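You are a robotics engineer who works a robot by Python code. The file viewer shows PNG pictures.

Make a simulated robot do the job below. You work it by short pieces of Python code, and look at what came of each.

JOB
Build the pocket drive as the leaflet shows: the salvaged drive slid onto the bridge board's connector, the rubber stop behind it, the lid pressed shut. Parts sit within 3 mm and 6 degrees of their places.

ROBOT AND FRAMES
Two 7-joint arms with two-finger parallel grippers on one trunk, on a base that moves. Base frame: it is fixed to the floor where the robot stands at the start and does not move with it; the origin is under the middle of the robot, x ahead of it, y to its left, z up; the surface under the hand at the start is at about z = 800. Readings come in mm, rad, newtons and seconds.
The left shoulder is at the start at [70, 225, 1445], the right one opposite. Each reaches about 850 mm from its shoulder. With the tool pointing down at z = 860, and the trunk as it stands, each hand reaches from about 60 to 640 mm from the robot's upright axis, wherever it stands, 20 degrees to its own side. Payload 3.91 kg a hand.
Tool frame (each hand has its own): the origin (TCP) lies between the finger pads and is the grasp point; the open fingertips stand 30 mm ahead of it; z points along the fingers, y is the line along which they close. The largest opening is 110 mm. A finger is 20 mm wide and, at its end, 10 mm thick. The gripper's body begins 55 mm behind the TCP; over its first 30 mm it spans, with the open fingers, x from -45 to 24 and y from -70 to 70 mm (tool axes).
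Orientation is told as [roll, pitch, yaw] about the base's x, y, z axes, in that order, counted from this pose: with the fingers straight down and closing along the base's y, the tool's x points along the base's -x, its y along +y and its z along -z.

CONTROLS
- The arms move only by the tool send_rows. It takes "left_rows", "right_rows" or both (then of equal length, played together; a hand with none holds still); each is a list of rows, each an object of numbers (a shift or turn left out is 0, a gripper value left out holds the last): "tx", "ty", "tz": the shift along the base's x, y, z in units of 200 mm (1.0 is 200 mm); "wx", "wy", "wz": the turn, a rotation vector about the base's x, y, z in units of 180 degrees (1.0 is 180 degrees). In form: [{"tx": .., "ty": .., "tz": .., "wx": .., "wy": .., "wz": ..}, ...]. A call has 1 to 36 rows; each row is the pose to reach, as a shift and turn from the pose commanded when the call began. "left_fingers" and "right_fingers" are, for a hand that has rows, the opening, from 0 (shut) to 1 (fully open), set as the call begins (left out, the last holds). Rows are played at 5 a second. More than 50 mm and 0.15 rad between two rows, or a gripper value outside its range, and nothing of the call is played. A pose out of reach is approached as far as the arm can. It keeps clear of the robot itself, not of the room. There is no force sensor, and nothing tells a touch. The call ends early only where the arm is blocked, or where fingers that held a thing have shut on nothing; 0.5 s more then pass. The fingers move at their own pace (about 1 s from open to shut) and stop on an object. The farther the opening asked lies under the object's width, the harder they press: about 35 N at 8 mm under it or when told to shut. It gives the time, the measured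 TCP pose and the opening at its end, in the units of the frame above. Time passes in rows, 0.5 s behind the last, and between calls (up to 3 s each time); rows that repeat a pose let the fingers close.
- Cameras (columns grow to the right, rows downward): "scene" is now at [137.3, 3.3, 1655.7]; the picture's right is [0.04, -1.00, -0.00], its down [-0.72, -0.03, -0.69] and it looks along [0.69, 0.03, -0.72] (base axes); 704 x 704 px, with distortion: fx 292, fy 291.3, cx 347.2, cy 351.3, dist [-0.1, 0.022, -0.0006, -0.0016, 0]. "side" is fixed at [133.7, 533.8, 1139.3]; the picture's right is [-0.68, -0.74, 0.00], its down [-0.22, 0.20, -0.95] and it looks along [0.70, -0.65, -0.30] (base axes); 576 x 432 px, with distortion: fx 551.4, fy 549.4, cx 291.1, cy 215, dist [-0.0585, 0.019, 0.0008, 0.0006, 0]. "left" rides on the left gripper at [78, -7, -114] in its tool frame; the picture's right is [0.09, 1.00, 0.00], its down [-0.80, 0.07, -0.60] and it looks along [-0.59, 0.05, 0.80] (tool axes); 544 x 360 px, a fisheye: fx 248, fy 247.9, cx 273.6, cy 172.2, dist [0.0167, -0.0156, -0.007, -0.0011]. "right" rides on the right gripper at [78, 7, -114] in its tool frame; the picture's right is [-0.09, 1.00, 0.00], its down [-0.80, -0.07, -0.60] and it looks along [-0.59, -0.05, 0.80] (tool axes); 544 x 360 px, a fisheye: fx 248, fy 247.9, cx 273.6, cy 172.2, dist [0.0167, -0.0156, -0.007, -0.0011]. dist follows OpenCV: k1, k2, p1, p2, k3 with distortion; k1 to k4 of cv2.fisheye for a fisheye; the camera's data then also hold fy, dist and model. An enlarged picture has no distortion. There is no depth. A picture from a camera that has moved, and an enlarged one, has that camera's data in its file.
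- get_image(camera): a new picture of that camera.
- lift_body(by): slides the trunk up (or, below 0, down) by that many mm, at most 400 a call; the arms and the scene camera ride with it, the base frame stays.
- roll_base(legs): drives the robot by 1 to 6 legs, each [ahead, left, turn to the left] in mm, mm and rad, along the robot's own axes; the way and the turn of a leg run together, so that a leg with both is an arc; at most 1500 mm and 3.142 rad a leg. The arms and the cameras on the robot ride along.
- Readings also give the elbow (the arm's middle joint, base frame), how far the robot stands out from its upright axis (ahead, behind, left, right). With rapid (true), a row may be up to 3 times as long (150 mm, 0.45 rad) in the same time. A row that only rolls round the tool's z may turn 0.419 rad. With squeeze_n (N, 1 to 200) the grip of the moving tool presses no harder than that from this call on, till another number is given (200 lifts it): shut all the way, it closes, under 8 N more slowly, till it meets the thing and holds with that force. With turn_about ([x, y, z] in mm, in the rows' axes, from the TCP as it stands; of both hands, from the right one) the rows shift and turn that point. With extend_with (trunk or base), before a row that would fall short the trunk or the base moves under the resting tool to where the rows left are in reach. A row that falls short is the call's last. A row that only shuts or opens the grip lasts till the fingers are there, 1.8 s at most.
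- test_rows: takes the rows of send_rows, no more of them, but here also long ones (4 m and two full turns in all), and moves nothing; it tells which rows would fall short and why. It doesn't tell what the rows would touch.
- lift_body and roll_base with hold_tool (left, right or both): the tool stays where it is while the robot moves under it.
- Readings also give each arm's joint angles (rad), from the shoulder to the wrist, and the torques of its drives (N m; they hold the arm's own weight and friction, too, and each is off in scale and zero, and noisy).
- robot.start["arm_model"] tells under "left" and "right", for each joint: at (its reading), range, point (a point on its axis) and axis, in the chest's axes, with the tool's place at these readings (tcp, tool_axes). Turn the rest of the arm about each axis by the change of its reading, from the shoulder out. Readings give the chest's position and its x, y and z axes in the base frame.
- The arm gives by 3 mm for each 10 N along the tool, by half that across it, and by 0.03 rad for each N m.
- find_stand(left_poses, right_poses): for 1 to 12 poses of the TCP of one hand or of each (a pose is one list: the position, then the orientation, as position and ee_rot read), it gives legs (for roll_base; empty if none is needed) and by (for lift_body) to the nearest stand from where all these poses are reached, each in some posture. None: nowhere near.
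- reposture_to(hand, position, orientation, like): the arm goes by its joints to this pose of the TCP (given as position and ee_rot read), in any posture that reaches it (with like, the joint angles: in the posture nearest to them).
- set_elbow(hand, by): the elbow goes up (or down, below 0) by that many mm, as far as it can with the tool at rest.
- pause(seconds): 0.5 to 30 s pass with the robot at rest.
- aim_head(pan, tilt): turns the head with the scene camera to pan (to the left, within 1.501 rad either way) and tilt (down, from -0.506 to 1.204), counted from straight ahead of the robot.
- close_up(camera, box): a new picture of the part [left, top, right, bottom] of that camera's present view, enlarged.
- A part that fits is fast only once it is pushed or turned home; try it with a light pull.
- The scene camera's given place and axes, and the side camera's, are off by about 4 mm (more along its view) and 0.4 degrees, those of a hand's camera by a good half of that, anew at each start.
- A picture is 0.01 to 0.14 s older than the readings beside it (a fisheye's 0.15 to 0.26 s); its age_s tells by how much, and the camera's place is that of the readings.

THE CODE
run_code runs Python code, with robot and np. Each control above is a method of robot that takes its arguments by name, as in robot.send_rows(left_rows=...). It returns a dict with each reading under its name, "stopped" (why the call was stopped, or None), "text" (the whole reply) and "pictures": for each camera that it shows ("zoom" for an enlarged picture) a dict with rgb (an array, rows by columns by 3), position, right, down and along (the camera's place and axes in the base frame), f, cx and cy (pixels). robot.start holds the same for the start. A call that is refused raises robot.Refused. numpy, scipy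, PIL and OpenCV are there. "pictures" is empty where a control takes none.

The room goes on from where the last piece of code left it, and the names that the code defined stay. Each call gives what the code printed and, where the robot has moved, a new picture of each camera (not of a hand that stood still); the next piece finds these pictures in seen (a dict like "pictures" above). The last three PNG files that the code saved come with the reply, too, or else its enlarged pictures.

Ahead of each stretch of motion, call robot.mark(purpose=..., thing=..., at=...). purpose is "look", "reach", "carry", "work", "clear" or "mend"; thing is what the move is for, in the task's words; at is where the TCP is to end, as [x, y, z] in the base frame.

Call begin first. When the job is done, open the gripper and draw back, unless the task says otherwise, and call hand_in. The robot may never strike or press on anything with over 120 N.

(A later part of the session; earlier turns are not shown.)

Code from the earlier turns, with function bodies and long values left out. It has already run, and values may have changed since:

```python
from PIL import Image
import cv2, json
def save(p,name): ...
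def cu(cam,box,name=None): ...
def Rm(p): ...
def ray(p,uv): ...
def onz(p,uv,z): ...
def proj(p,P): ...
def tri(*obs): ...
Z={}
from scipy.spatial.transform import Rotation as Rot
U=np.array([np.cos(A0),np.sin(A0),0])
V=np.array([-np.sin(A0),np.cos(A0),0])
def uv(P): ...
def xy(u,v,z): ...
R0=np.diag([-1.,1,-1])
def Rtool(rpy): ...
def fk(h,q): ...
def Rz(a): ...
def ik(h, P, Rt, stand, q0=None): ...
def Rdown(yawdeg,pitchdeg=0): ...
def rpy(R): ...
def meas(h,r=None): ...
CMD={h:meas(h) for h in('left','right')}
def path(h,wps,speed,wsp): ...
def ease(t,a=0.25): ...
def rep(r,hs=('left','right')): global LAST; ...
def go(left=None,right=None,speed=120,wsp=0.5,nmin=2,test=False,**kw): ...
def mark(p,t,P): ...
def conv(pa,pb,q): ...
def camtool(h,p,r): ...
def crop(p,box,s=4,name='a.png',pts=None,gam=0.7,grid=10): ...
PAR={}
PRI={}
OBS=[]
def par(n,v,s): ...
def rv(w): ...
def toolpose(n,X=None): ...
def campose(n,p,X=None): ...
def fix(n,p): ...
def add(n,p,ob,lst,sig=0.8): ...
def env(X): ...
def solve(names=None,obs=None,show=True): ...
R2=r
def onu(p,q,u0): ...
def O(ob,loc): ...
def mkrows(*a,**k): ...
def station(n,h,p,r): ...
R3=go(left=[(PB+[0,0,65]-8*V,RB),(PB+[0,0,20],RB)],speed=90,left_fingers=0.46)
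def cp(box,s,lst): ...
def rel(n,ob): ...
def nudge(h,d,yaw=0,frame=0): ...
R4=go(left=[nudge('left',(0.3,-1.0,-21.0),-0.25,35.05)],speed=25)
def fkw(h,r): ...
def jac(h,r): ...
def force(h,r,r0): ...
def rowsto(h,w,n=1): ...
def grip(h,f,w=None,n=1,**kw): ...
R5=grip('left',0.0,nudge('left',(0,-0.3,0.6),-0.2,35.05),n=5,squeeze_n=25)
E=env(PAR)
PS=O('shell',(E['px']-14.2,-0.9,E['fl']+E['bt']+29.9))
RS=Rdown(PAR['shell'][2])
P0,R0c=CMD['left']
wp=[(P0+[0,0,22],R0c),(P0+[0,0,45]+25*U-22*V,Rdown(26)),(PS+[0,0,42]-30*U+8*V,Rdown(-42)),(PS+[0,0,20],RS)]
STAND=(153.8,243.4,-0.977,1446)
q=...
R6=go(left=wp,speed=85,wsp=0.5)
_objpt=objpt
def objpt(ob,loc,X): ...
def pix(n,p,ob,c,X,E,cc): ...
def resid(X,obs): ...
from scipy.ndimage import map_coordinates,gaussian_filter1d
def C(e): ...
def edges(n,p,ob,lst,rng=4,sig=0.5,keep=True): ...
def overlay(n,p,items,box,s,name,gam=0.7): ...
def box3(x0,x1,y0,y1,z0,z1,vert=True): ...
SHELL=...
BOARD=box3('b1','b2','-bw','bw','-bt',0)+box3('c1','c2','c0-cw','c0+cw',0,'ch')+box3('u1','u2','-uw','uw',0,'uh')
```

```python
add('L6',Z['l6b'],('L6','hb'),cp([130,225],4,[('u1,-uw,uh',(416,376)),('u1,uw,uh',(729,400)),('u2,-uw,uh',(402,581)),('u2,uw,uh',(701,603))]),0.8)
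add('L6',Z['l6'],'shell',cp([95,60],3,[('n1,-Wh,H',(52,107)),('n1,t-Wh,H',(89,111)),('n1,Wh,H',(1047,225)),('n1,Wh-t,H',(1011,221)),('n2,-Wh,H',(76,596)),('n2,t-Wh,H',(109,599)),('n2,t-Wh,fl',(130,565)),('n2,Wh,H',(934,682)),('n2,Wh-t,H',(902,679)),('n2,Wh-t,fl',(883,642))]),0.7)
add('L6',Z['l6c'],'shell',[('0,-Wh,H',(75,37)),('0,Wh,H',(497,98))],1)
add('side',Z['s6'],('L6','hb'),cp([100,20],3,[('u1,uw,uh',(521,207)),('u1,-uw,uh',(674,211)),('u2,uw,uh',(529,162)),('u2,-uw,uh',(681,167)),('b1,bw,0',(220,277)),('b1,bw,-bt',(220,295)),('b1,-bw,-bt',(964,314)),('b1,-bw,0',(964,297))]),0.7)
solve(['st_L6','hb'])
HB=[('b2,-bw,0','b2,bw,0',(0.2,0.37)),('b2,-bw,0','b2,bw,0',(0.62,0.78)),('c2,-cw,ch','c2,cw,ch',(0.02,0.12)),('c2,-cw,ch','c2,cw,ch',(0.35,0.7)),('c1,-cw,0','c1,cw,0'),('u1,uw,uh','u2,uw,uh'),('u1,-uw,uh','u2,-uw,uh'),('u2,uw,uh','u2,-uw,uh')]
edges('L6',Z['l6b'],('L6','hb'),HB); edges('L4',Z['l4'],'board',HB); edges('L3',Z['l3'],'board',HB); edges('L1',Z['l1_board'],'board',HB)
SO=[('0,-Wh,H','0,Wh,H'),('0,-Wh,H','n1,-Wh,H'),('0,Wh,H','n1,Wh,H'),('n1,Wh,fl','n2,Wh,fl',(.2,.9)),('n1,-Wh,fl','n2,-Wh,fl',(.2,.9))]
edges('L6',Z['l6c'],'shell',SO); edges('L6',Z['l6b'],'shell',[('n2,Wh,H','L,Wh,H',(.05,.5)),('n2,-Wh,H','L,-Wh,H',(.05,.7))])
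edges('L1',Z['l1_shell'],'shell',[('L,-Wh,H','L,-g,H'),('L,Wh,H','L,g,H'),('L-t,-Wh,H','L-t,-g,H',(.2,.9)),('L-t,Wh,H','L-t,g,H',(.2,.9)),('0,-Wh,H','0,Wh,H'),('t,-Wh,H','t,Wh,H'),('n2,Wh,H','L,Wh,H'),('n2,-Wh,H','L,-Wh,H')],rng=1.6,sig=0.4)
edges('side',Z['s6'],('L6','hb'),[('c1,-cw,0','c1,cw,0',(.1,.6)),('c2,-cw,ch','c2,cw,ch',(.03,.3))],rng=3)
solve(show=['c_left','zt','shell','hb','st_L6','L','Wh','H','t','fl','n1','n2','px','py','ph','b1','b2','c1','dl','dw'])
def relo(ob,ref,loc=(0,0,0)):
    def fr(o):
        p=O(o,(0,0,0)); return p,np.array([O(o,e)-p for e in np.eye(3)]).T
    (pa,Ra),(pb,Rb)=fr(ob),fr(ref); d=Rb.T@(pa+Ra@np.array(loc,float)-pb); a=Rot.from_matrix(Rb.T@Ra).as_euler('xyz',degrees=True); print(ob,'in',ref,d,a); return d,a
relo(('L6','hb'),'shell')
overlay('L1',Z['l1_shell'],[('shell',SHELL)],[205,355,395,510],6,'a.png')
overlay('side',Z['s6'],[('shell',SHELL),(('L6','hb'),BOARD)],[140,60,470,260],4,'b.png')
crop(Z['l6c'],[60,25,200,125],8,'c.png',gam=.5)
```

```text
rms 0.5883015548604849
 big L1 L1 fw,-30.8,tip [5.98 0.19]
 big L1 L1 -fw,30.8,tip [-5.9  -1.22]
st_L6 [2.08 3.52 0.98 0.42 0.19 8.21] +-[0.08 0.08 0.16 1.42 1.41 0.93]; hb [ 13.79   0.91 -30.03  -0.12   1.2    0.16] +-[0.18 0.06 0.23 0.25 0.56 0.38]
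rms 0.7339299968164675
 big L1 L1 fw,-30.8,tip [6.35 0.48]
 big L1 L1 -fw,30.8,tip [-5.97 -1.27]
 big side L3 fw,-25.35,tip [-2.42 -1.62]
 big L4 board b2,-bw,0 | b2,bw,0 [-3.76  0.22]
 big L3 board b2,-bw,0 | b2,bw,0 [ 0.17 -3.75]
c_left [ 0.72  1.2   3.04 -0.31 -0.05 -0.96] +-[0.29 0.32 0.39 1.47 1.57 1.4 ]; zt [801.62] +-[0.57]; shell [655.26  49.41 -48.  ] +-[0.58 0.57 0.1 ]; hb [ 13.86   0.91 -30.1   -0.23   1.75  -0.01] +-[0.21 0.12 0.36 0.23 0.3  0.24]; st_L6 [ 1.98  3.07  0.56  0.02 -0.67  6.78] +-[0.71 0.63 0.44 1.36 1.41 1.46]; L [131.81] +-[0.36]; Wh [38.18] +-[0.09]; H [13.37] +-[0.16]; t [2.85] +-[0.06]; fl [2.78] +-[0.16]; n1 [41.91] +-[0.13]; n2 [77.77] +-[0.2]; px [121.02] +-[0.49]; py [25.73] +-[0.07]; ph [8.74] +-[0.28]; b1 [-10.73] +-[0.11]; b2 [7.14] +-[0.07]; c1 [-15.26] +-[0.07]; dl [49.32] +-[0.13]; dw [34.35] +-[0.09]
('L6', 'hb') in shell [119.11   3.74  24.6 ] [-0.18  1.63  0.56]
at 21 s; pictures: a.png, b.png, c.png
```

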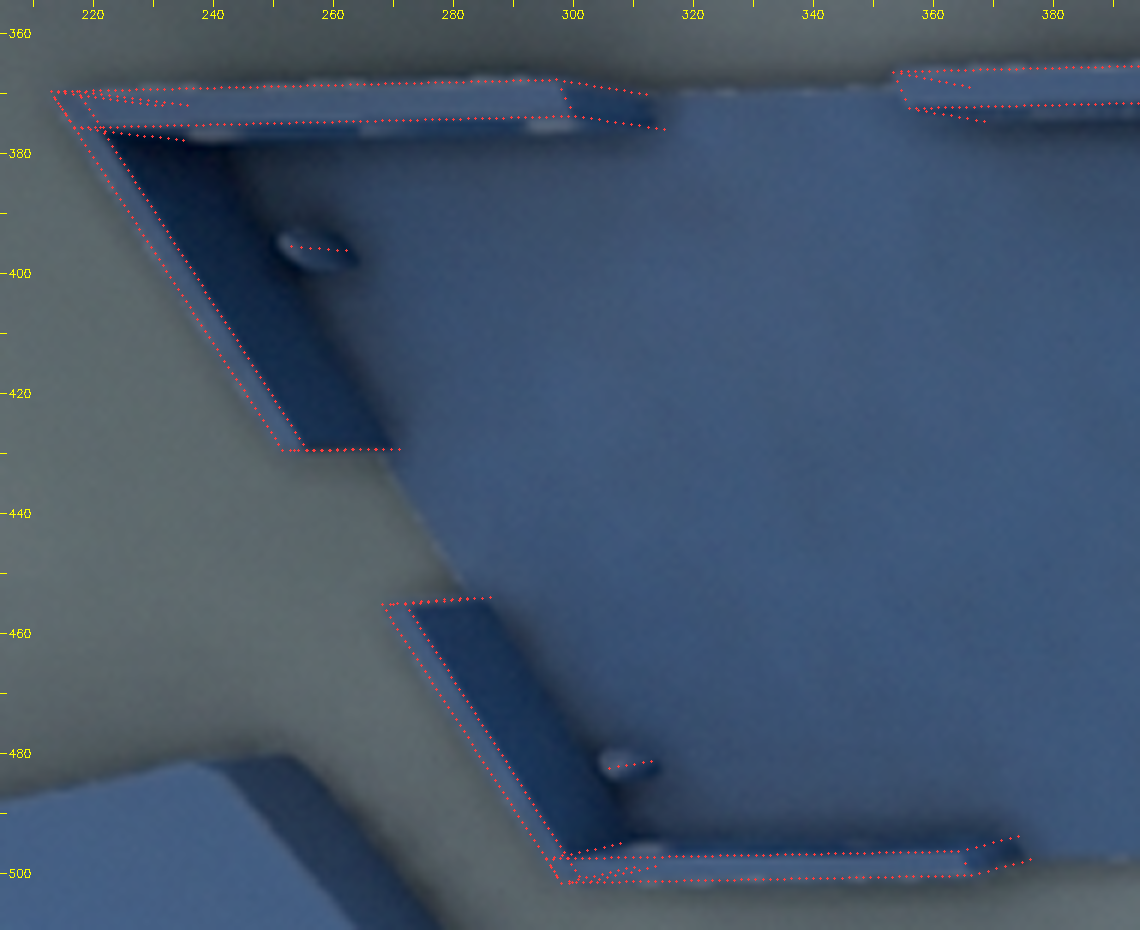

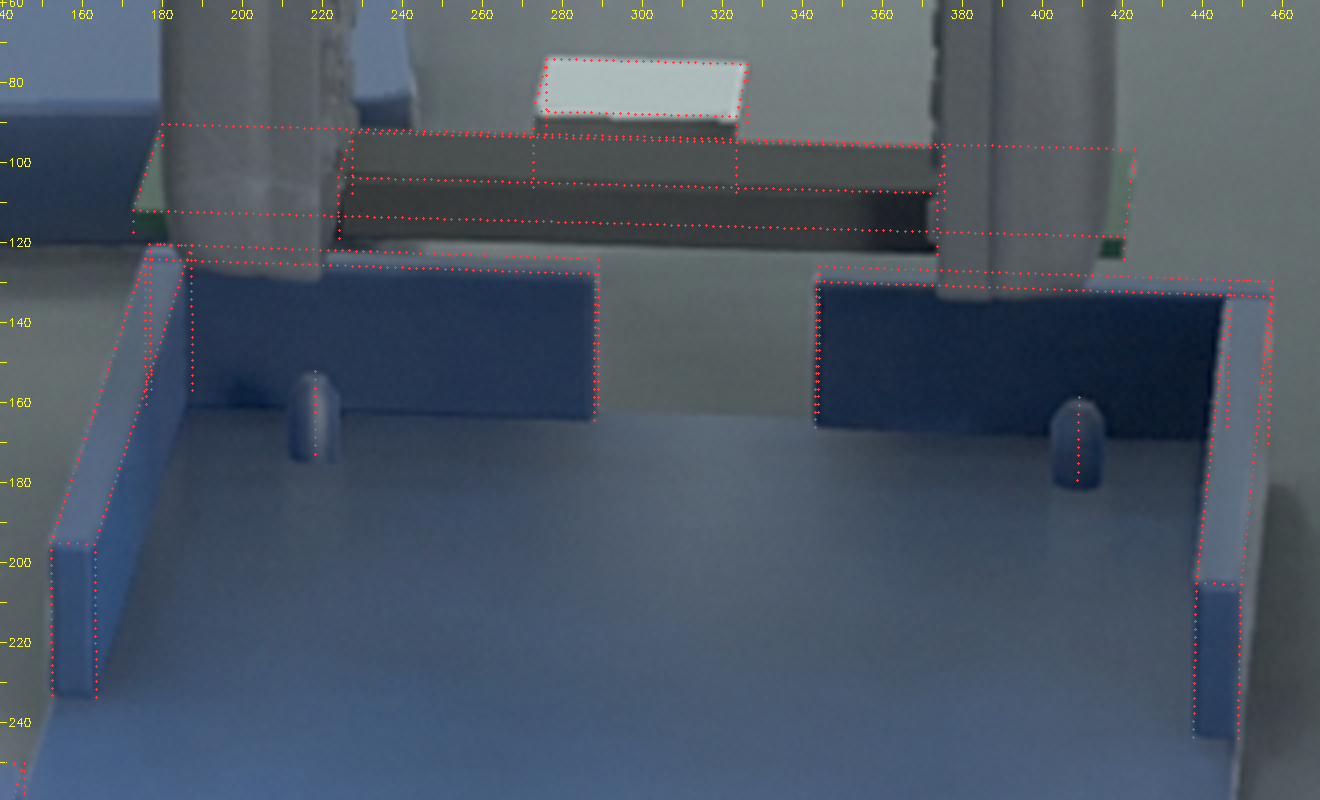

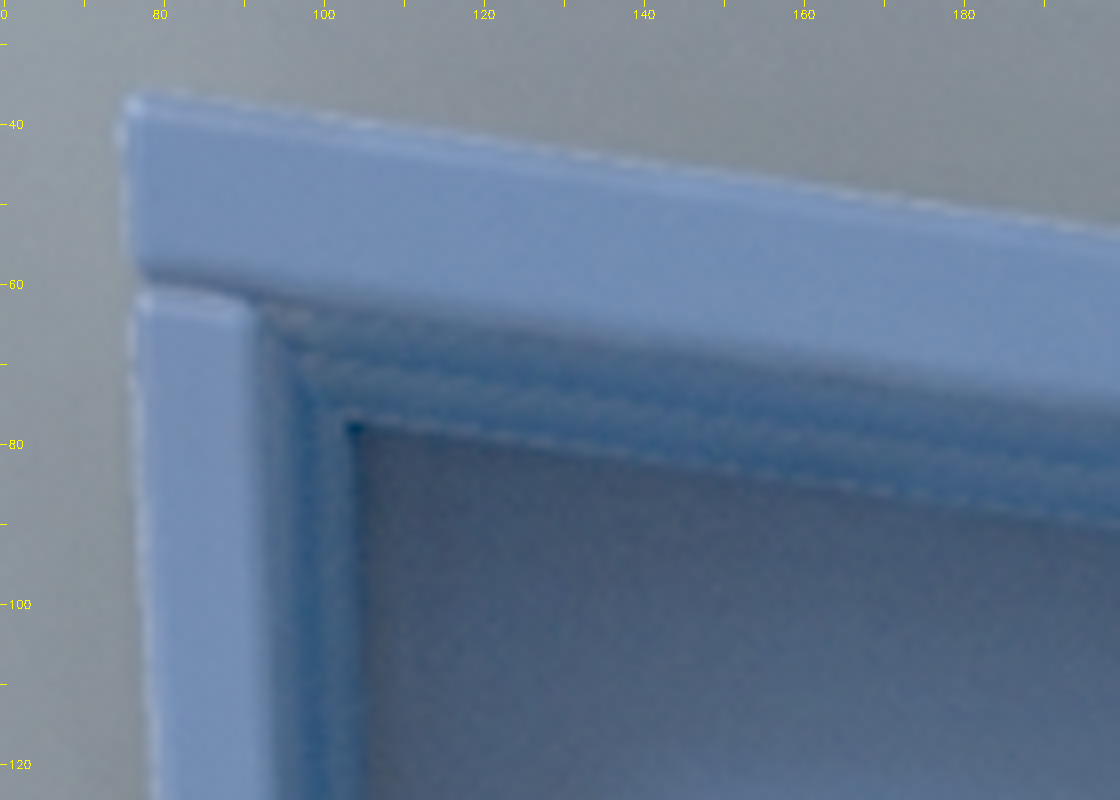

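```python
SY=PAR['shell'][2]
R7=go(left=[nudge('left',(1.9,-3.6,-8.2),-0.5,SY)],speed=12)
def meas_board(n,r):
    a=Z[n+'a']=cu('left',[180,10,370,200]); b=Z[n+'b']=cu('left',[205,85,340,200]); c=Z[n+'c']=cu('left',[190,0,370,40]); s=Z[n+'s']=cu('side',[245,228,341,300])
    station(n,'left',a,r); PRI['st_'+n]=(PAR['st_L6'].copy(),np.array([1,1,.8,1.5,1.5,2.5])); PAR['st_'+n]=PAR['st_L6'].copy()
    return a,b,c,s
NOTCH=[('n1,-Wh,H','n1,t-Wh,H',(.15,.85)),('n1,Wh,H','n1,Wh-t,H',(.1,.7))]
def fit_board(n):
    a,b,c,s=[Z[n+k] for k in 'abcs']
    for rng in (9,4,2.5):
        ob=edges(n,c,'shell',SO,rng=rng,keep=False)+edges(n,b,'shell',[('n2,Wh,H','L,Wh,H',(.05,.5)),('n2,-Wh,H','L,-Wh,H',(.05,.6))],rng=rng,keep=False)
        if rng<5: ob+=edges(n,a,'shell',NOTCH,rng=rng,keep=False)+edges('side',s,(n,'hb'),[('u2,uw,uh','u2,-uw,uh'),('u1,uw,uh','u1,-uw,uh'),('u1,uw,uh','u2,uw,uh'),('u1,-uw,uh','u2,-uw,uh')],rng=rng,keep=False)
        solve(['st_'+n],ob,show=False)
    print('slip px',resid(PAR,edges(n,b,(n,'hb'),HB,keep=False)).mean(1)*.5)
    return relo((n,'hb'),'shell')
meas_board('L7',R7); fit_board('L7')
overlay('side',Z['L7s'],[('shell',SHELL),(('L7','hb'),BOARD)],[140,60,470,260],4,'a.png')
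overlay('L7',Z['L7a'],[('shell',SHELL),(('L7','hb'),BOARD)],[60,60,500,500],2,'b.png')
```

```text
t 21.7 stopped None chest [152.9, 240.0, 1444.7] base [153.8, 243.4, -0.977]
left uvz [512.77 516.82 847.8 ] cmd [512.16 514.15 848.02] rpy [  0.06   0.06 -47.84] w 39.3 elbow [ 182.  504. 1191.] 
  q [0.485, 0.117, 0.159, 0.695, -0.077, -1.187, 0.023] tau [10.69, 5.79, 0.78, 10.69, -0.01, 0.05, 0.03]
rms 0.5350137053651736
rms 2.445302086945857
 big L7 shell n1,Wh,fl | n2,Wh,fl [1.03 1.1 ]
 big L7 shell n2,Wh,H | L,Wh,H [1.65 1.81]
 big L7 shell n1,-Wh,H | n1,t-Wh,H [-0.14 -3.24]
 big L7 shell n1,Wh,H | n1,Wh-t,H [-3.32 -1.52]
 big side ('L7', 'hb') u1,uw,uh | u2,uw,uh [1.04 1.42]
rms 2.0819239108354872
 big L7 shell n1,Wh,fl | n2,Wh,fl [1.09 1.23]
 big L7 shell n2,Wh,H | L,Wh,H [2.11 2.36]
 big L7 shell n2,-Wh,H | L,-Wh,H [-1.23 -1.32]
 big L7 shell n1,-Wh,H | n1,t-Wh,H [-0.08 -2.28]
 big L7 shell n1,Wh,H | n1,Wh-t,H [-1.29 -0.69]
slip px [-0.1  -0.15 -0.3   0.4   0.3   0.1  -0.2  -0.05]
('L7', 'hb') in shell [122.    -0.31  16.34] [0.25 2.33 0.1 ]
at 22 s; pictures: scene, left, side, a.png, b.png
```

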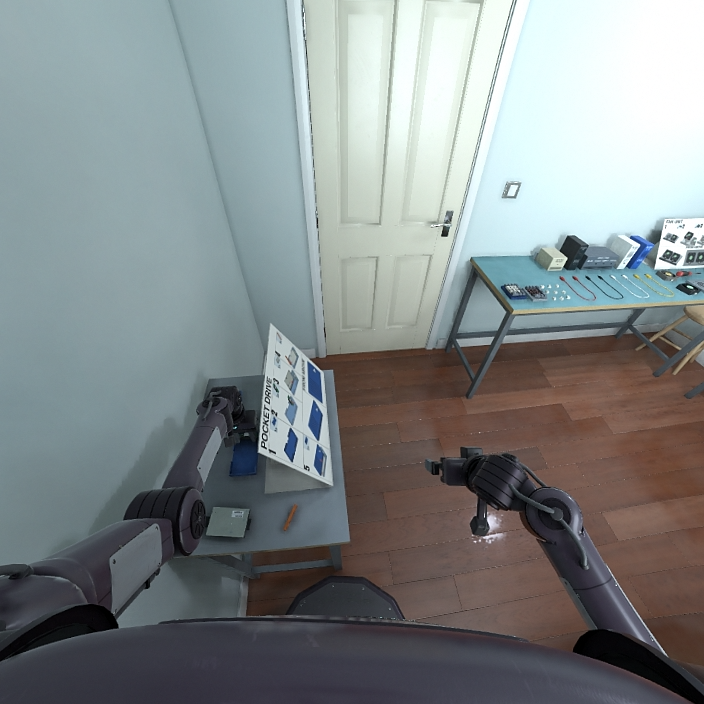

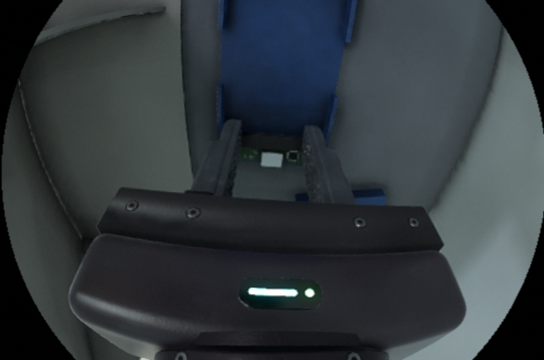

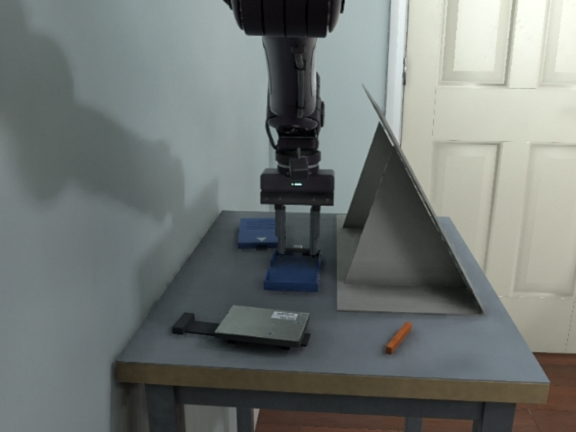

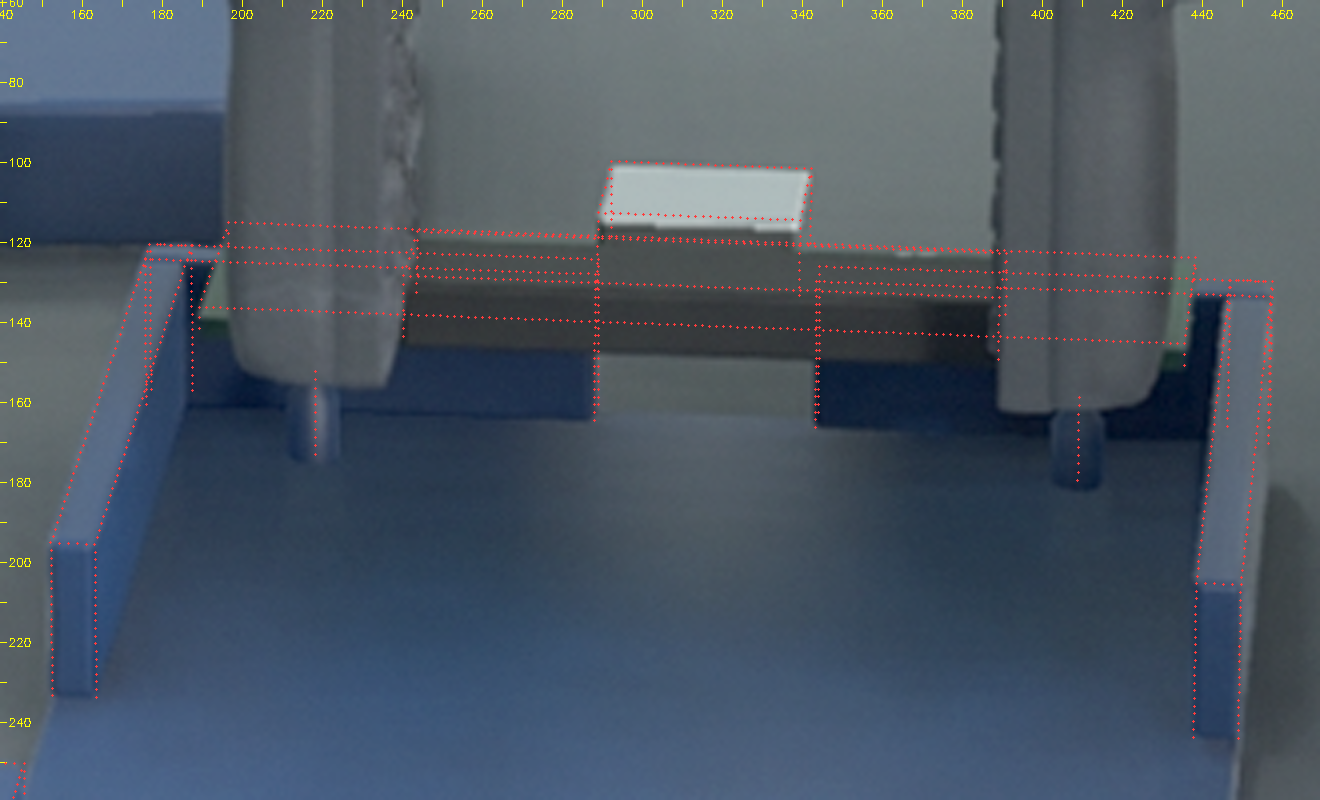

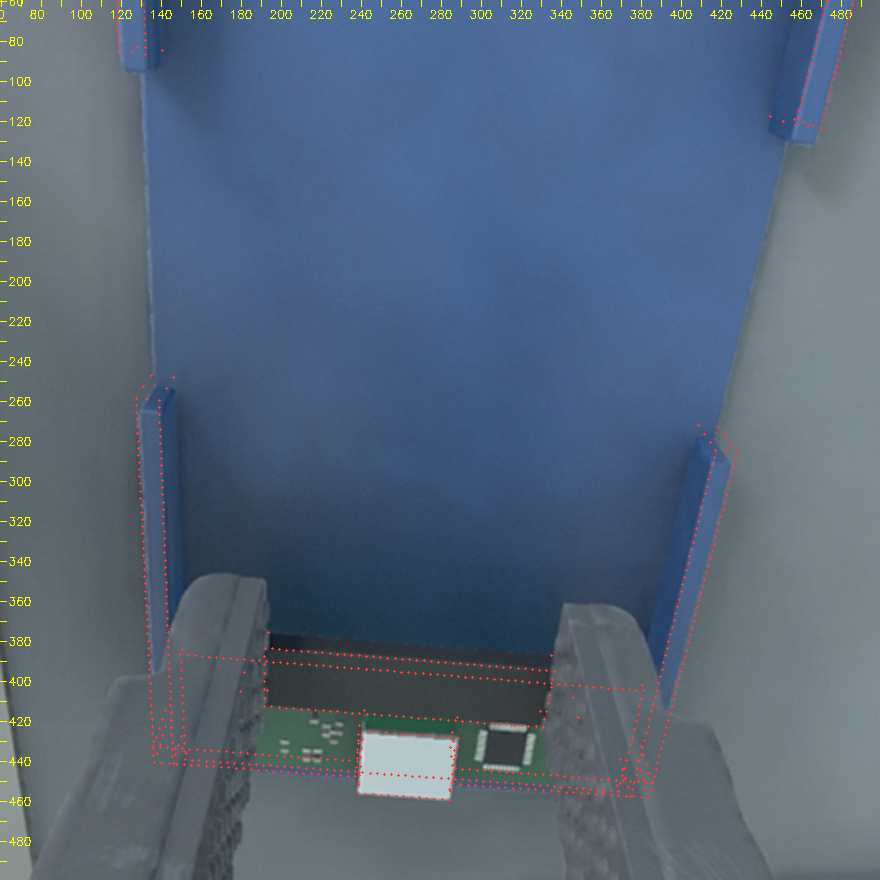

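```python
ob=[]
def mk(n,p,o,lst,sig=0.8): return [(n,p,o,e,C(e),np.array(q,float),sig) for e,q in lst]
ob=mk('L7',Z['L7a'],'shell',cp([60,60],2,[('n1,-Wh,H',(123,71)),('n1,Wh,H',(813,146)),('n2,-Wh,H',(138,408)),('n2,Wh,H',(732,461)),('n2,t-Wh,fl',(174,388))]))
solve(['st_L7'],ob); relo(('L7','hb'),'shell')
def fit_board(n,rngs=(3,2),hb='hb',sh='shell'):
    a,b,c,s=[Z[n+k] for k in 'abcs']
    for rng in rngs:
        ob=edges(n,c,sh,SO,rng=rng,keep=False)+edges(n,b,sh,[('n2,Wh,H','L,Wh,H',(.05,.5)),('n2,-Wh,H','L,-Wh,H',(.05,.6))],rng=rng,keep=False)
        if rng<5: ob+=edges(n,a,sh,NOTCH,rng=rng,keep=False)+edges('side',s,(n,hb),[('u2,uw,uh','u2,-uw,uh'),('u1,uw,uh','u1,-uw,uh'),('u1,uw,uh','u2,uw,uh'),('u1,-uw,uh','u2,-uw,uh')],rng=rng,keep=False)
        solve(['st_'+n],ob,show=False)
    print('slip px',resid(PAR,edges(n,b,(n,hb),HB,keep=False)).mean(1)*.5)
    return relo((n,hb),sh)
fit_board('L7')
for n,r in(('L2',R2),('L3',R3),('L4',R4),('L6',R6),('L7',R7)):
    P,R=fkw('left',r); Pv,Rv=toolpose(n); print(n,'vision-fk',uv(Pv-P),np.degrees(Rot.from_matrix(Rv@R.T).as_rotvec()))
overlay('L7',Z['L7a'],[('shell',SHELL),(('L7','hb'),BOARD)],[60,60,500,500],2,'a.png')
overlay('L7',Z['L7b'],[('shell',[('L,-25,H','L,-g,H'),('L,25,H','L,g,H')])],[130,290,410,400],5,'b.png')
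```

```text
rms 0.738514372250553
st_L7 [ 0.57  4.61  2.46  0.5  -0.54  6.97] +-[0.12 0.12 0.33 1.51 1.49 1.63]
('L7', 'hb') in shell [120.22  -0.23  18.1 ] [-0.16  1.77  0.03]
rms 1.3252603364388404
 big L7 shell n2,Wh,H | L,Wh,H [1.31 1.43]
 big side ('L7', 'hb') u1,uw,uh | u2,uw,uh [1.27 1.25]
rms 1.4808248726075421
 big L7 shell n1,Wh,fl | n2,Wh,fl [0.97 1.1 ]
 big L7 shell n2,Wh,H | L,Wh,H [1.83 1.97]
slip px [-0.1  -0.15 -0.3   0.4   0.3   0.1  -0.2  -0.05]
('L7', 'hb') in shell [120.27  -0.37  16.84] [0.11 2.1  0.02]
L2 vision-fk [ 4.53 -1.45 -1.46] [ 0.12  0.03 -0.65]
L3 vision-fk [ 3.48 -1.58 -1.38] [ 0.28  0.11 -0.3 ]
L4 vision-fk [ 3.65 -1.88 -1.51] [ 0.15  0.12 -0.18]
L6 vision-fk [ 2.2  -0.19 -1.67] [ 0.17  0.09 -0.07]
L7 vision-fk [ 0.98 -1.05 -1.01] [ 0.72  0.15 -0.28]
at 22 s; pictures: a.png, b.png
```

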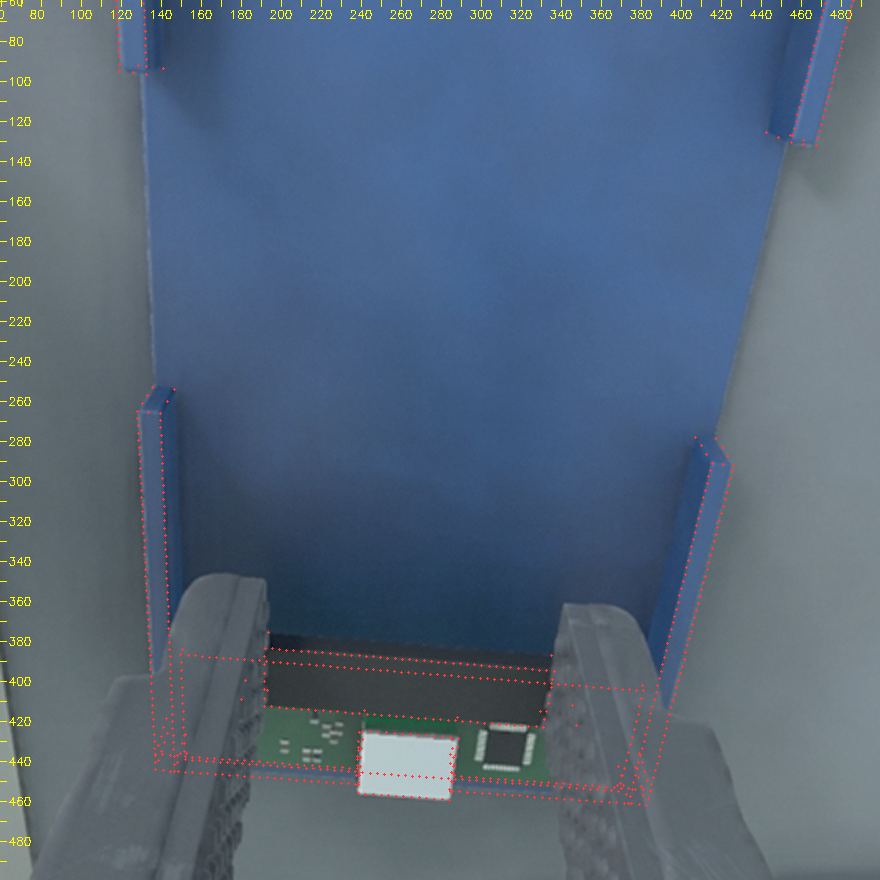

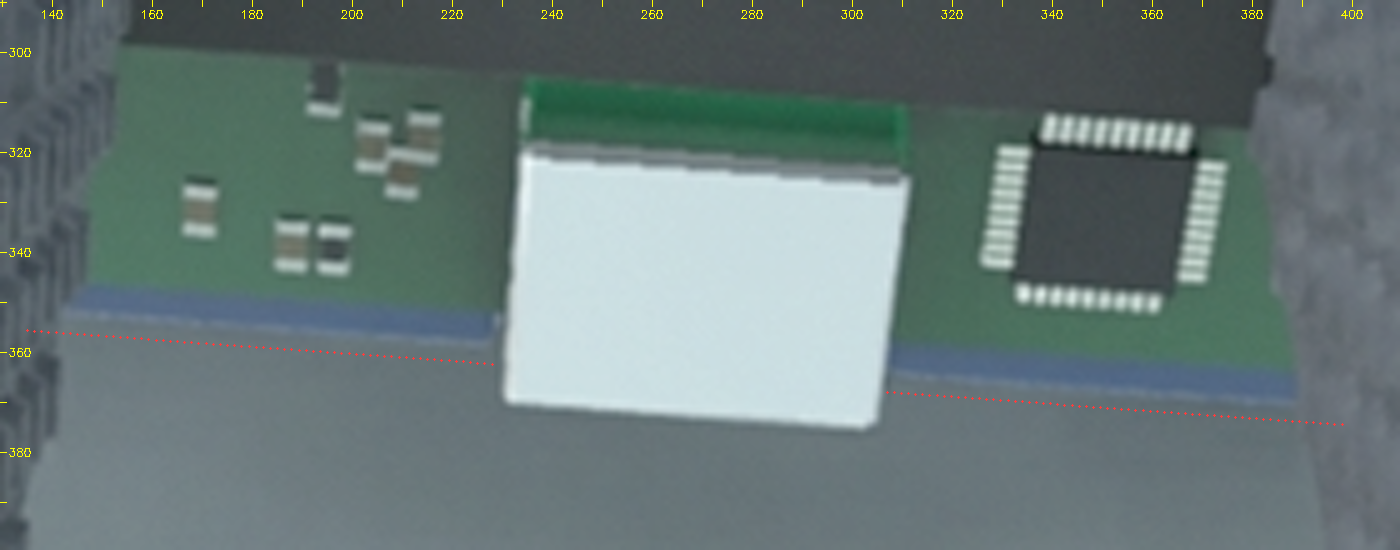

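```python
R8=go(left=[nudge('left',(0.1,0.3,-4),0,SY),nudge('left',(0.3,0.3,-9.5),0,SY)],speed=8)
force('left',R8,R7)
meas_board('L8',R8)
crop(Z['L8s'],[140,60,470,260],4,'a.png'); crop(Z['L8b'],[130,270,410,430],5,'b.png')
print(uv(fkw('left',R8)[0]-fkw('left',R7)[0]))
```

```text
t 23.2 stopped None chest [152.9, 240.0, 1444.7] base [153.8, 243.4, -0.977]
left uvz [513.9  516.88 838.5 ] cmd [512.46 514.44 838.52] rpy [  0.06   0.06 -47.84] w 39.3 elbow [ 191.  500. 1195.] 
  q [0.515, 0.12, 0.152, 0.62, -0.072, -1.141, 0.019] tau [10.43, 5.15, 0.77, 10.28, -0.03, 0.02, 0.12]
force on left (u,v,z) N [0.1 0.5 0.7] dtau [-0.26 -0.64 -0.01 -0.41 -0.02 -0.03  0.09]
[ 0.55 -1.22 -9.72]
at 23 s; pictures: scene, left, side, a.png, b.png
```

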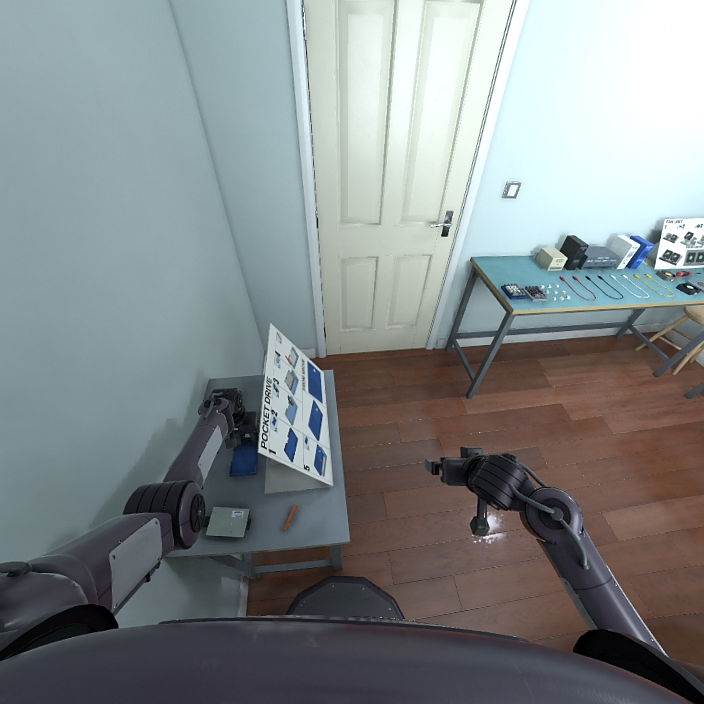

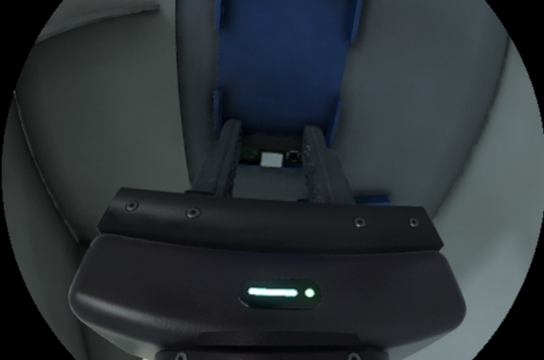

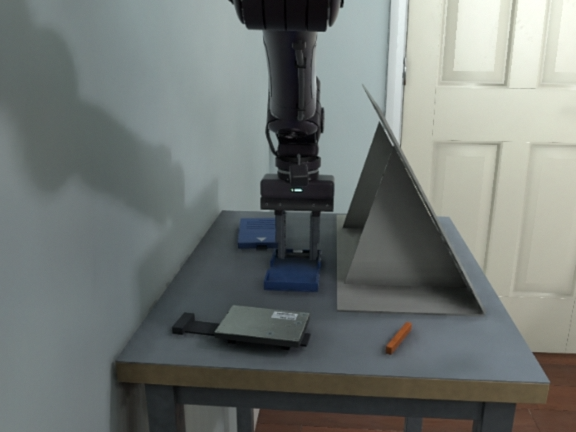

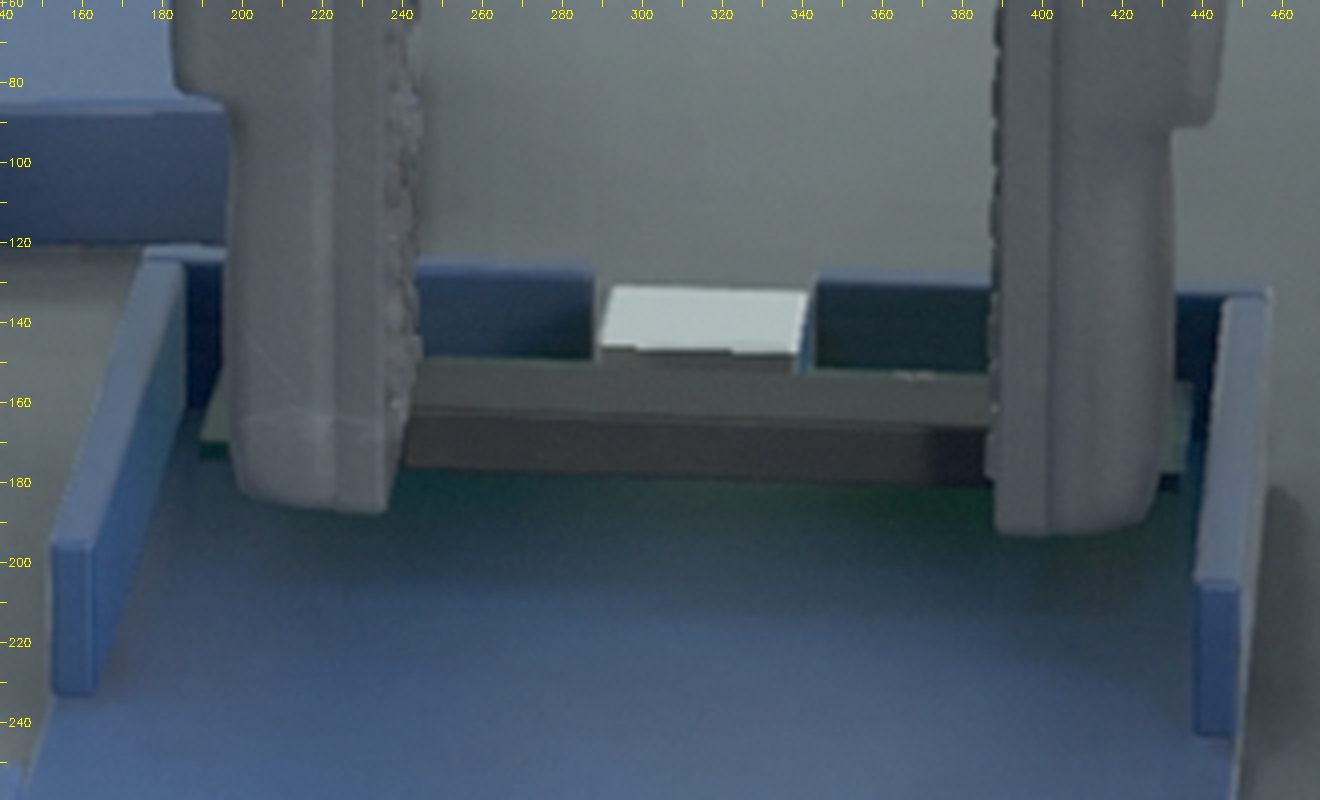

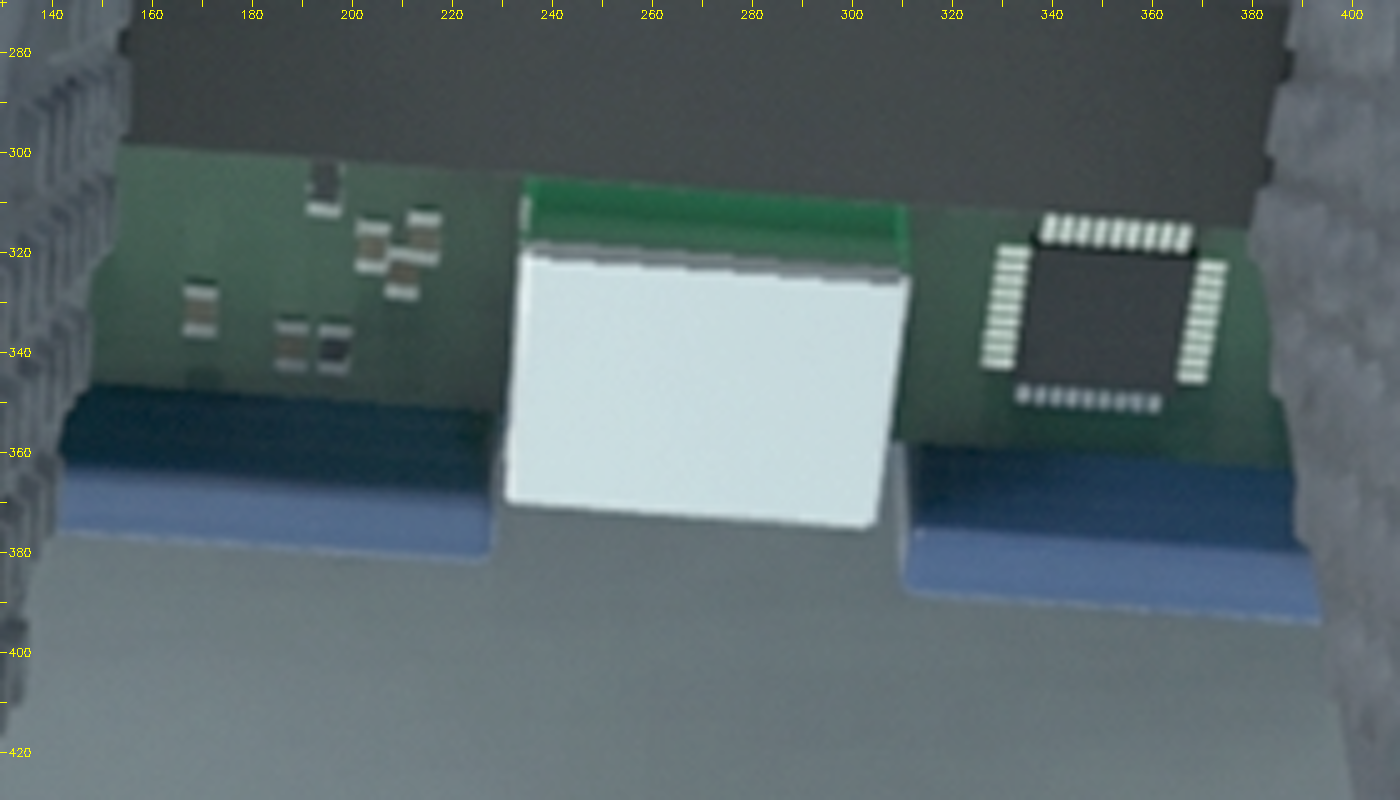

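```python
mark('work','bridge board',PS)
R9=go(left=[nudge('left',(0,0,-7.5),0,SY)],speed=7)
force('left',R9,R8)
meas_board('L9',R9)
crop(Z['L9s'],[140,60,470,260],4,'a.png'); crop(Z['L9b'],[130,270,410,430],5,'b.png')
print(uv(fkw('left',R9)[0]-fkw('left',R8)[0]))
```

```text
t 24.6 stopped None chest [150.7, 242.4, 1446.0] base [153.8, 243.4, -0.977]
left uvz [512.37 517.72 833.6 ] cmd [512.46 514.44 831.02] rpy [  0.    -0.29 -47.67] w 39.3 elbow [ 196.  503. 1201.] 
  q [0.539, 0.126, 0.148, 0.567, -0.068, -1.112, 0.016] tau [8.93, 4.18, 0.28, 7.29, -0.03, 0.78, 0.05]
force on left (u,v,z) N [-3.6  0.4  9.7] dtau [-1.5  -0.97 -0.49 -2.99  0.    0.76 -0.07]
[-1.14  2.52 -2.55]
at 25 s; pictures: scene, left, side, a.png, b.png
```

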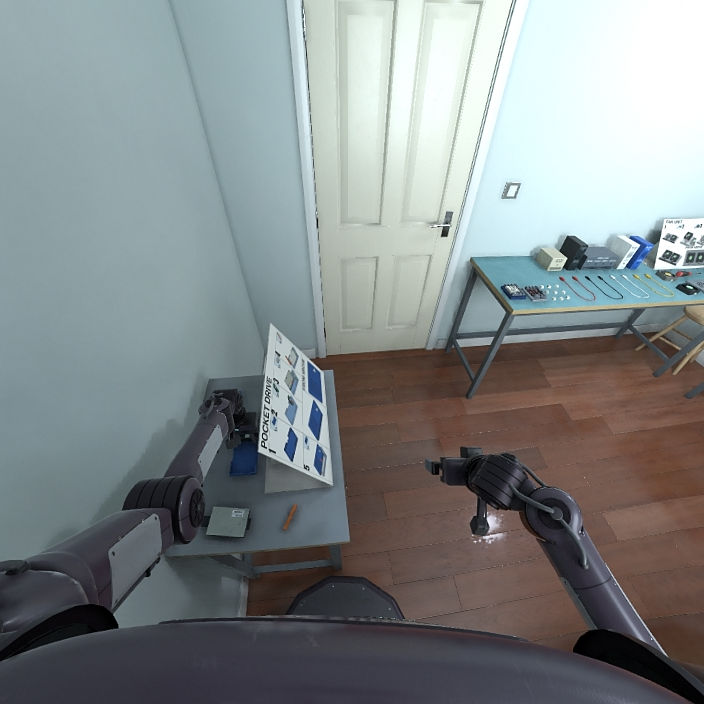

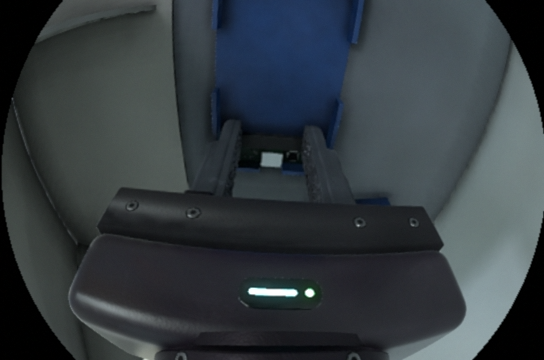

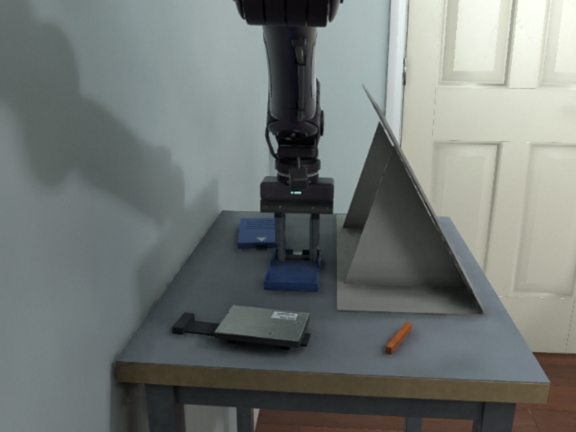

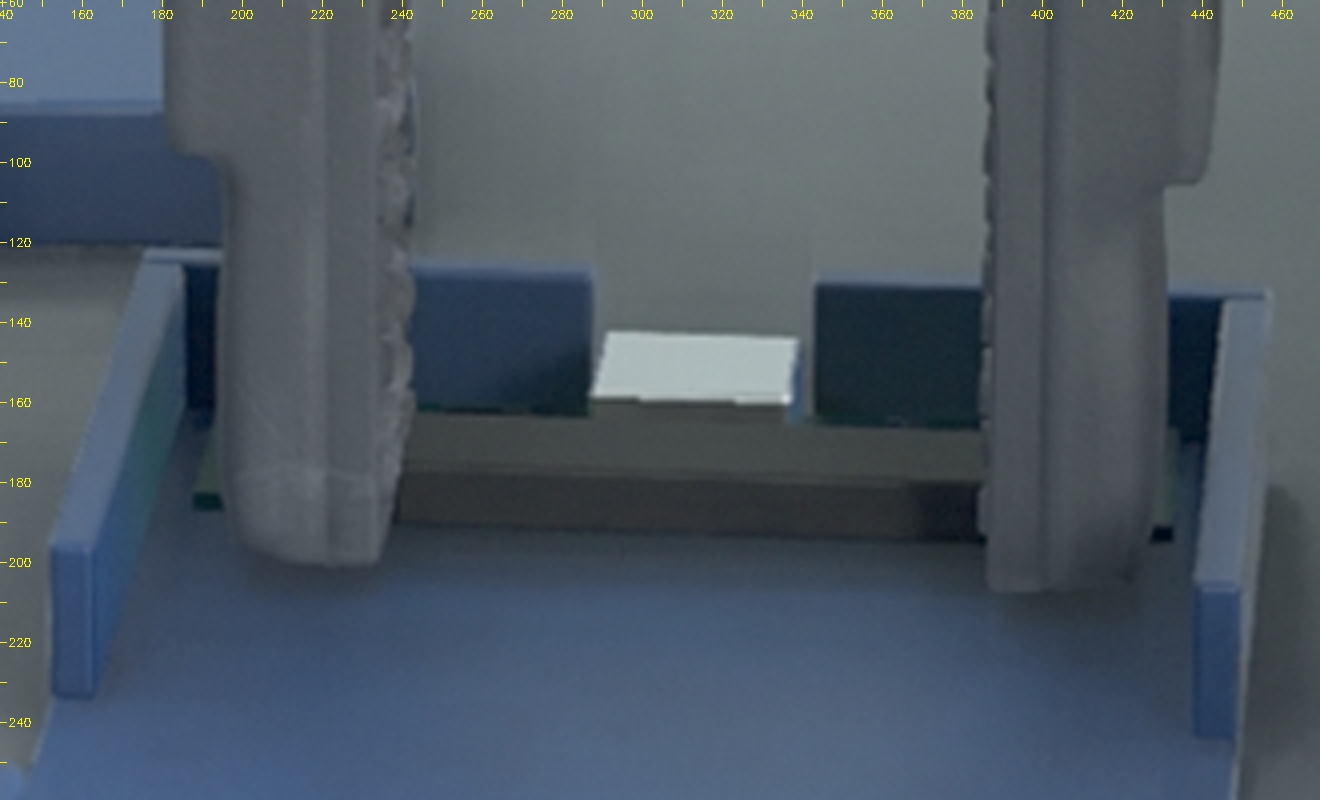

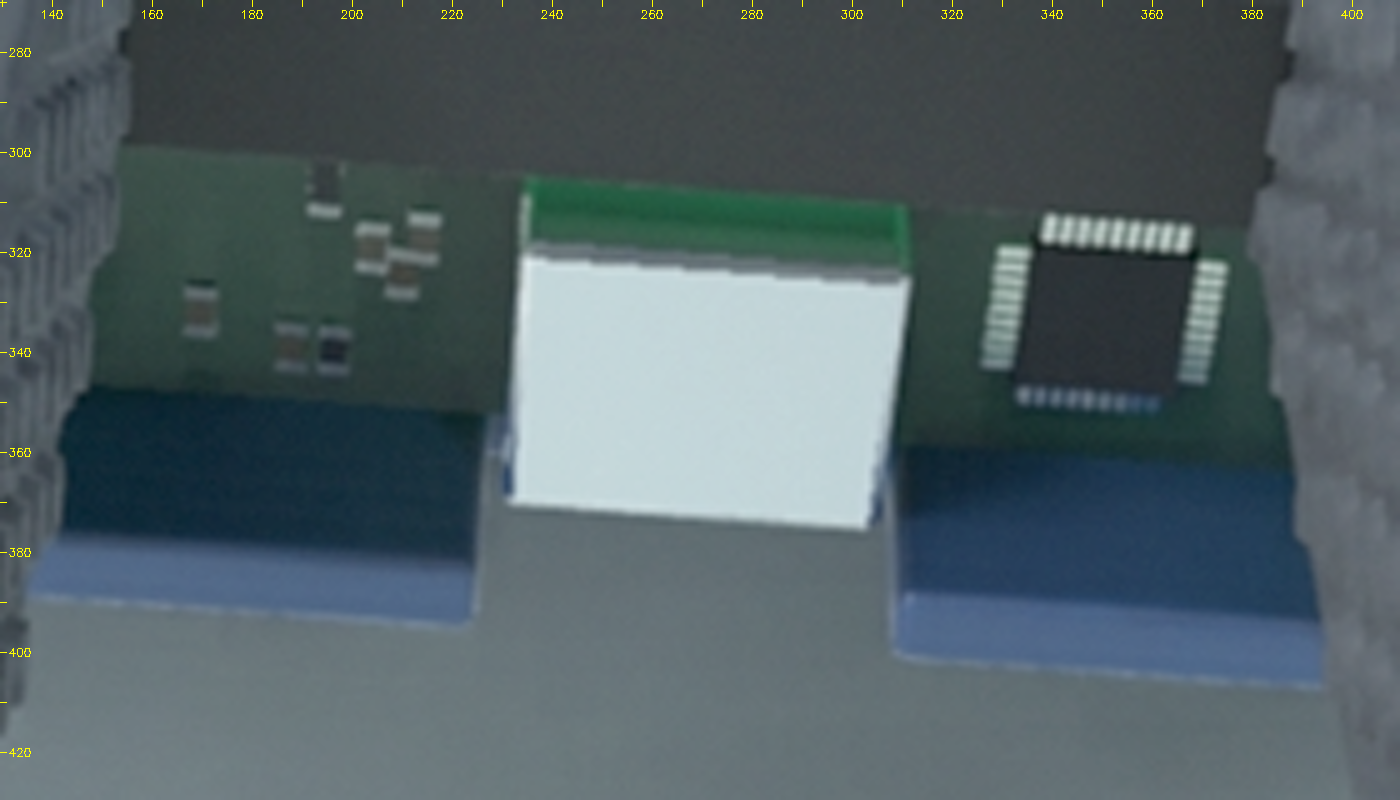

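```python
R10=go(left=[nudge('left',(0,0,-4),0,SY)],speed=8)
force('left',R10,R8)
Z['s10']=cu('side',[245,228,341,300]); crop(Z['s10'],[100,90,480,390],3,'a.png')
R11=go(left=[nudge('left',(0,0,9.8),0,SY)],speed=10)
force('left',R11,R8)
meas_board('L11',R11)
crop(Z['L11s'],[100,90,480,390],3,'b.png'); crop(Z['L11b'],[130,270,410,430],5,'c.png')
```

```text
t 25.3 stopped None chest [149.3, 241.8, 1445.7] base [153.8, 243.5, -0.977]
left uvz [512.44 517.66 833.6 ] cmd [512.46 514.44 827.02] rpy [  0.    -0.17 -47.78] w 39.3 elbow [ 204.  504. 1208.] 
  q [0.564, 0.129, 0.145, 0.524, -0.066, -1.098, 0.014] tau [6.65, 2.49, 0.58, 5.22, -0.22, 1.97, 0.09]
force on left (u,v,z) N [-9.   1.5 22.1] dtau [-3.78 -2.66 -0.19 -5.06 -0.19  1.95 -0.03]
t 26.7 stopped None chest [152.3, 241.0, 1445.7] base [153.9, 243.3, -0.977]
left uvz [512.55 516.88 837.  ] cmd [512.46 514.44 836.82] rpy [  0.     0.   -47.78] w 39.3 elbow [ 191.  503. 1197.] 
  q [0.522, 0.122, 0.152, 0.604, -0.072, -1.133, 0.017] tau [10.87, 4.65, 0.64, 10.19, 0.03, 0.15, 0.06]
force on left (u,v,z) N [-0.6  0.3  0.4] dtau [ 0.44 -0.5  -0.13 -0.09  0.06  0.13 -0.06]
at 27 s; pictures: scene, side, a.png, b.png, c.png
```

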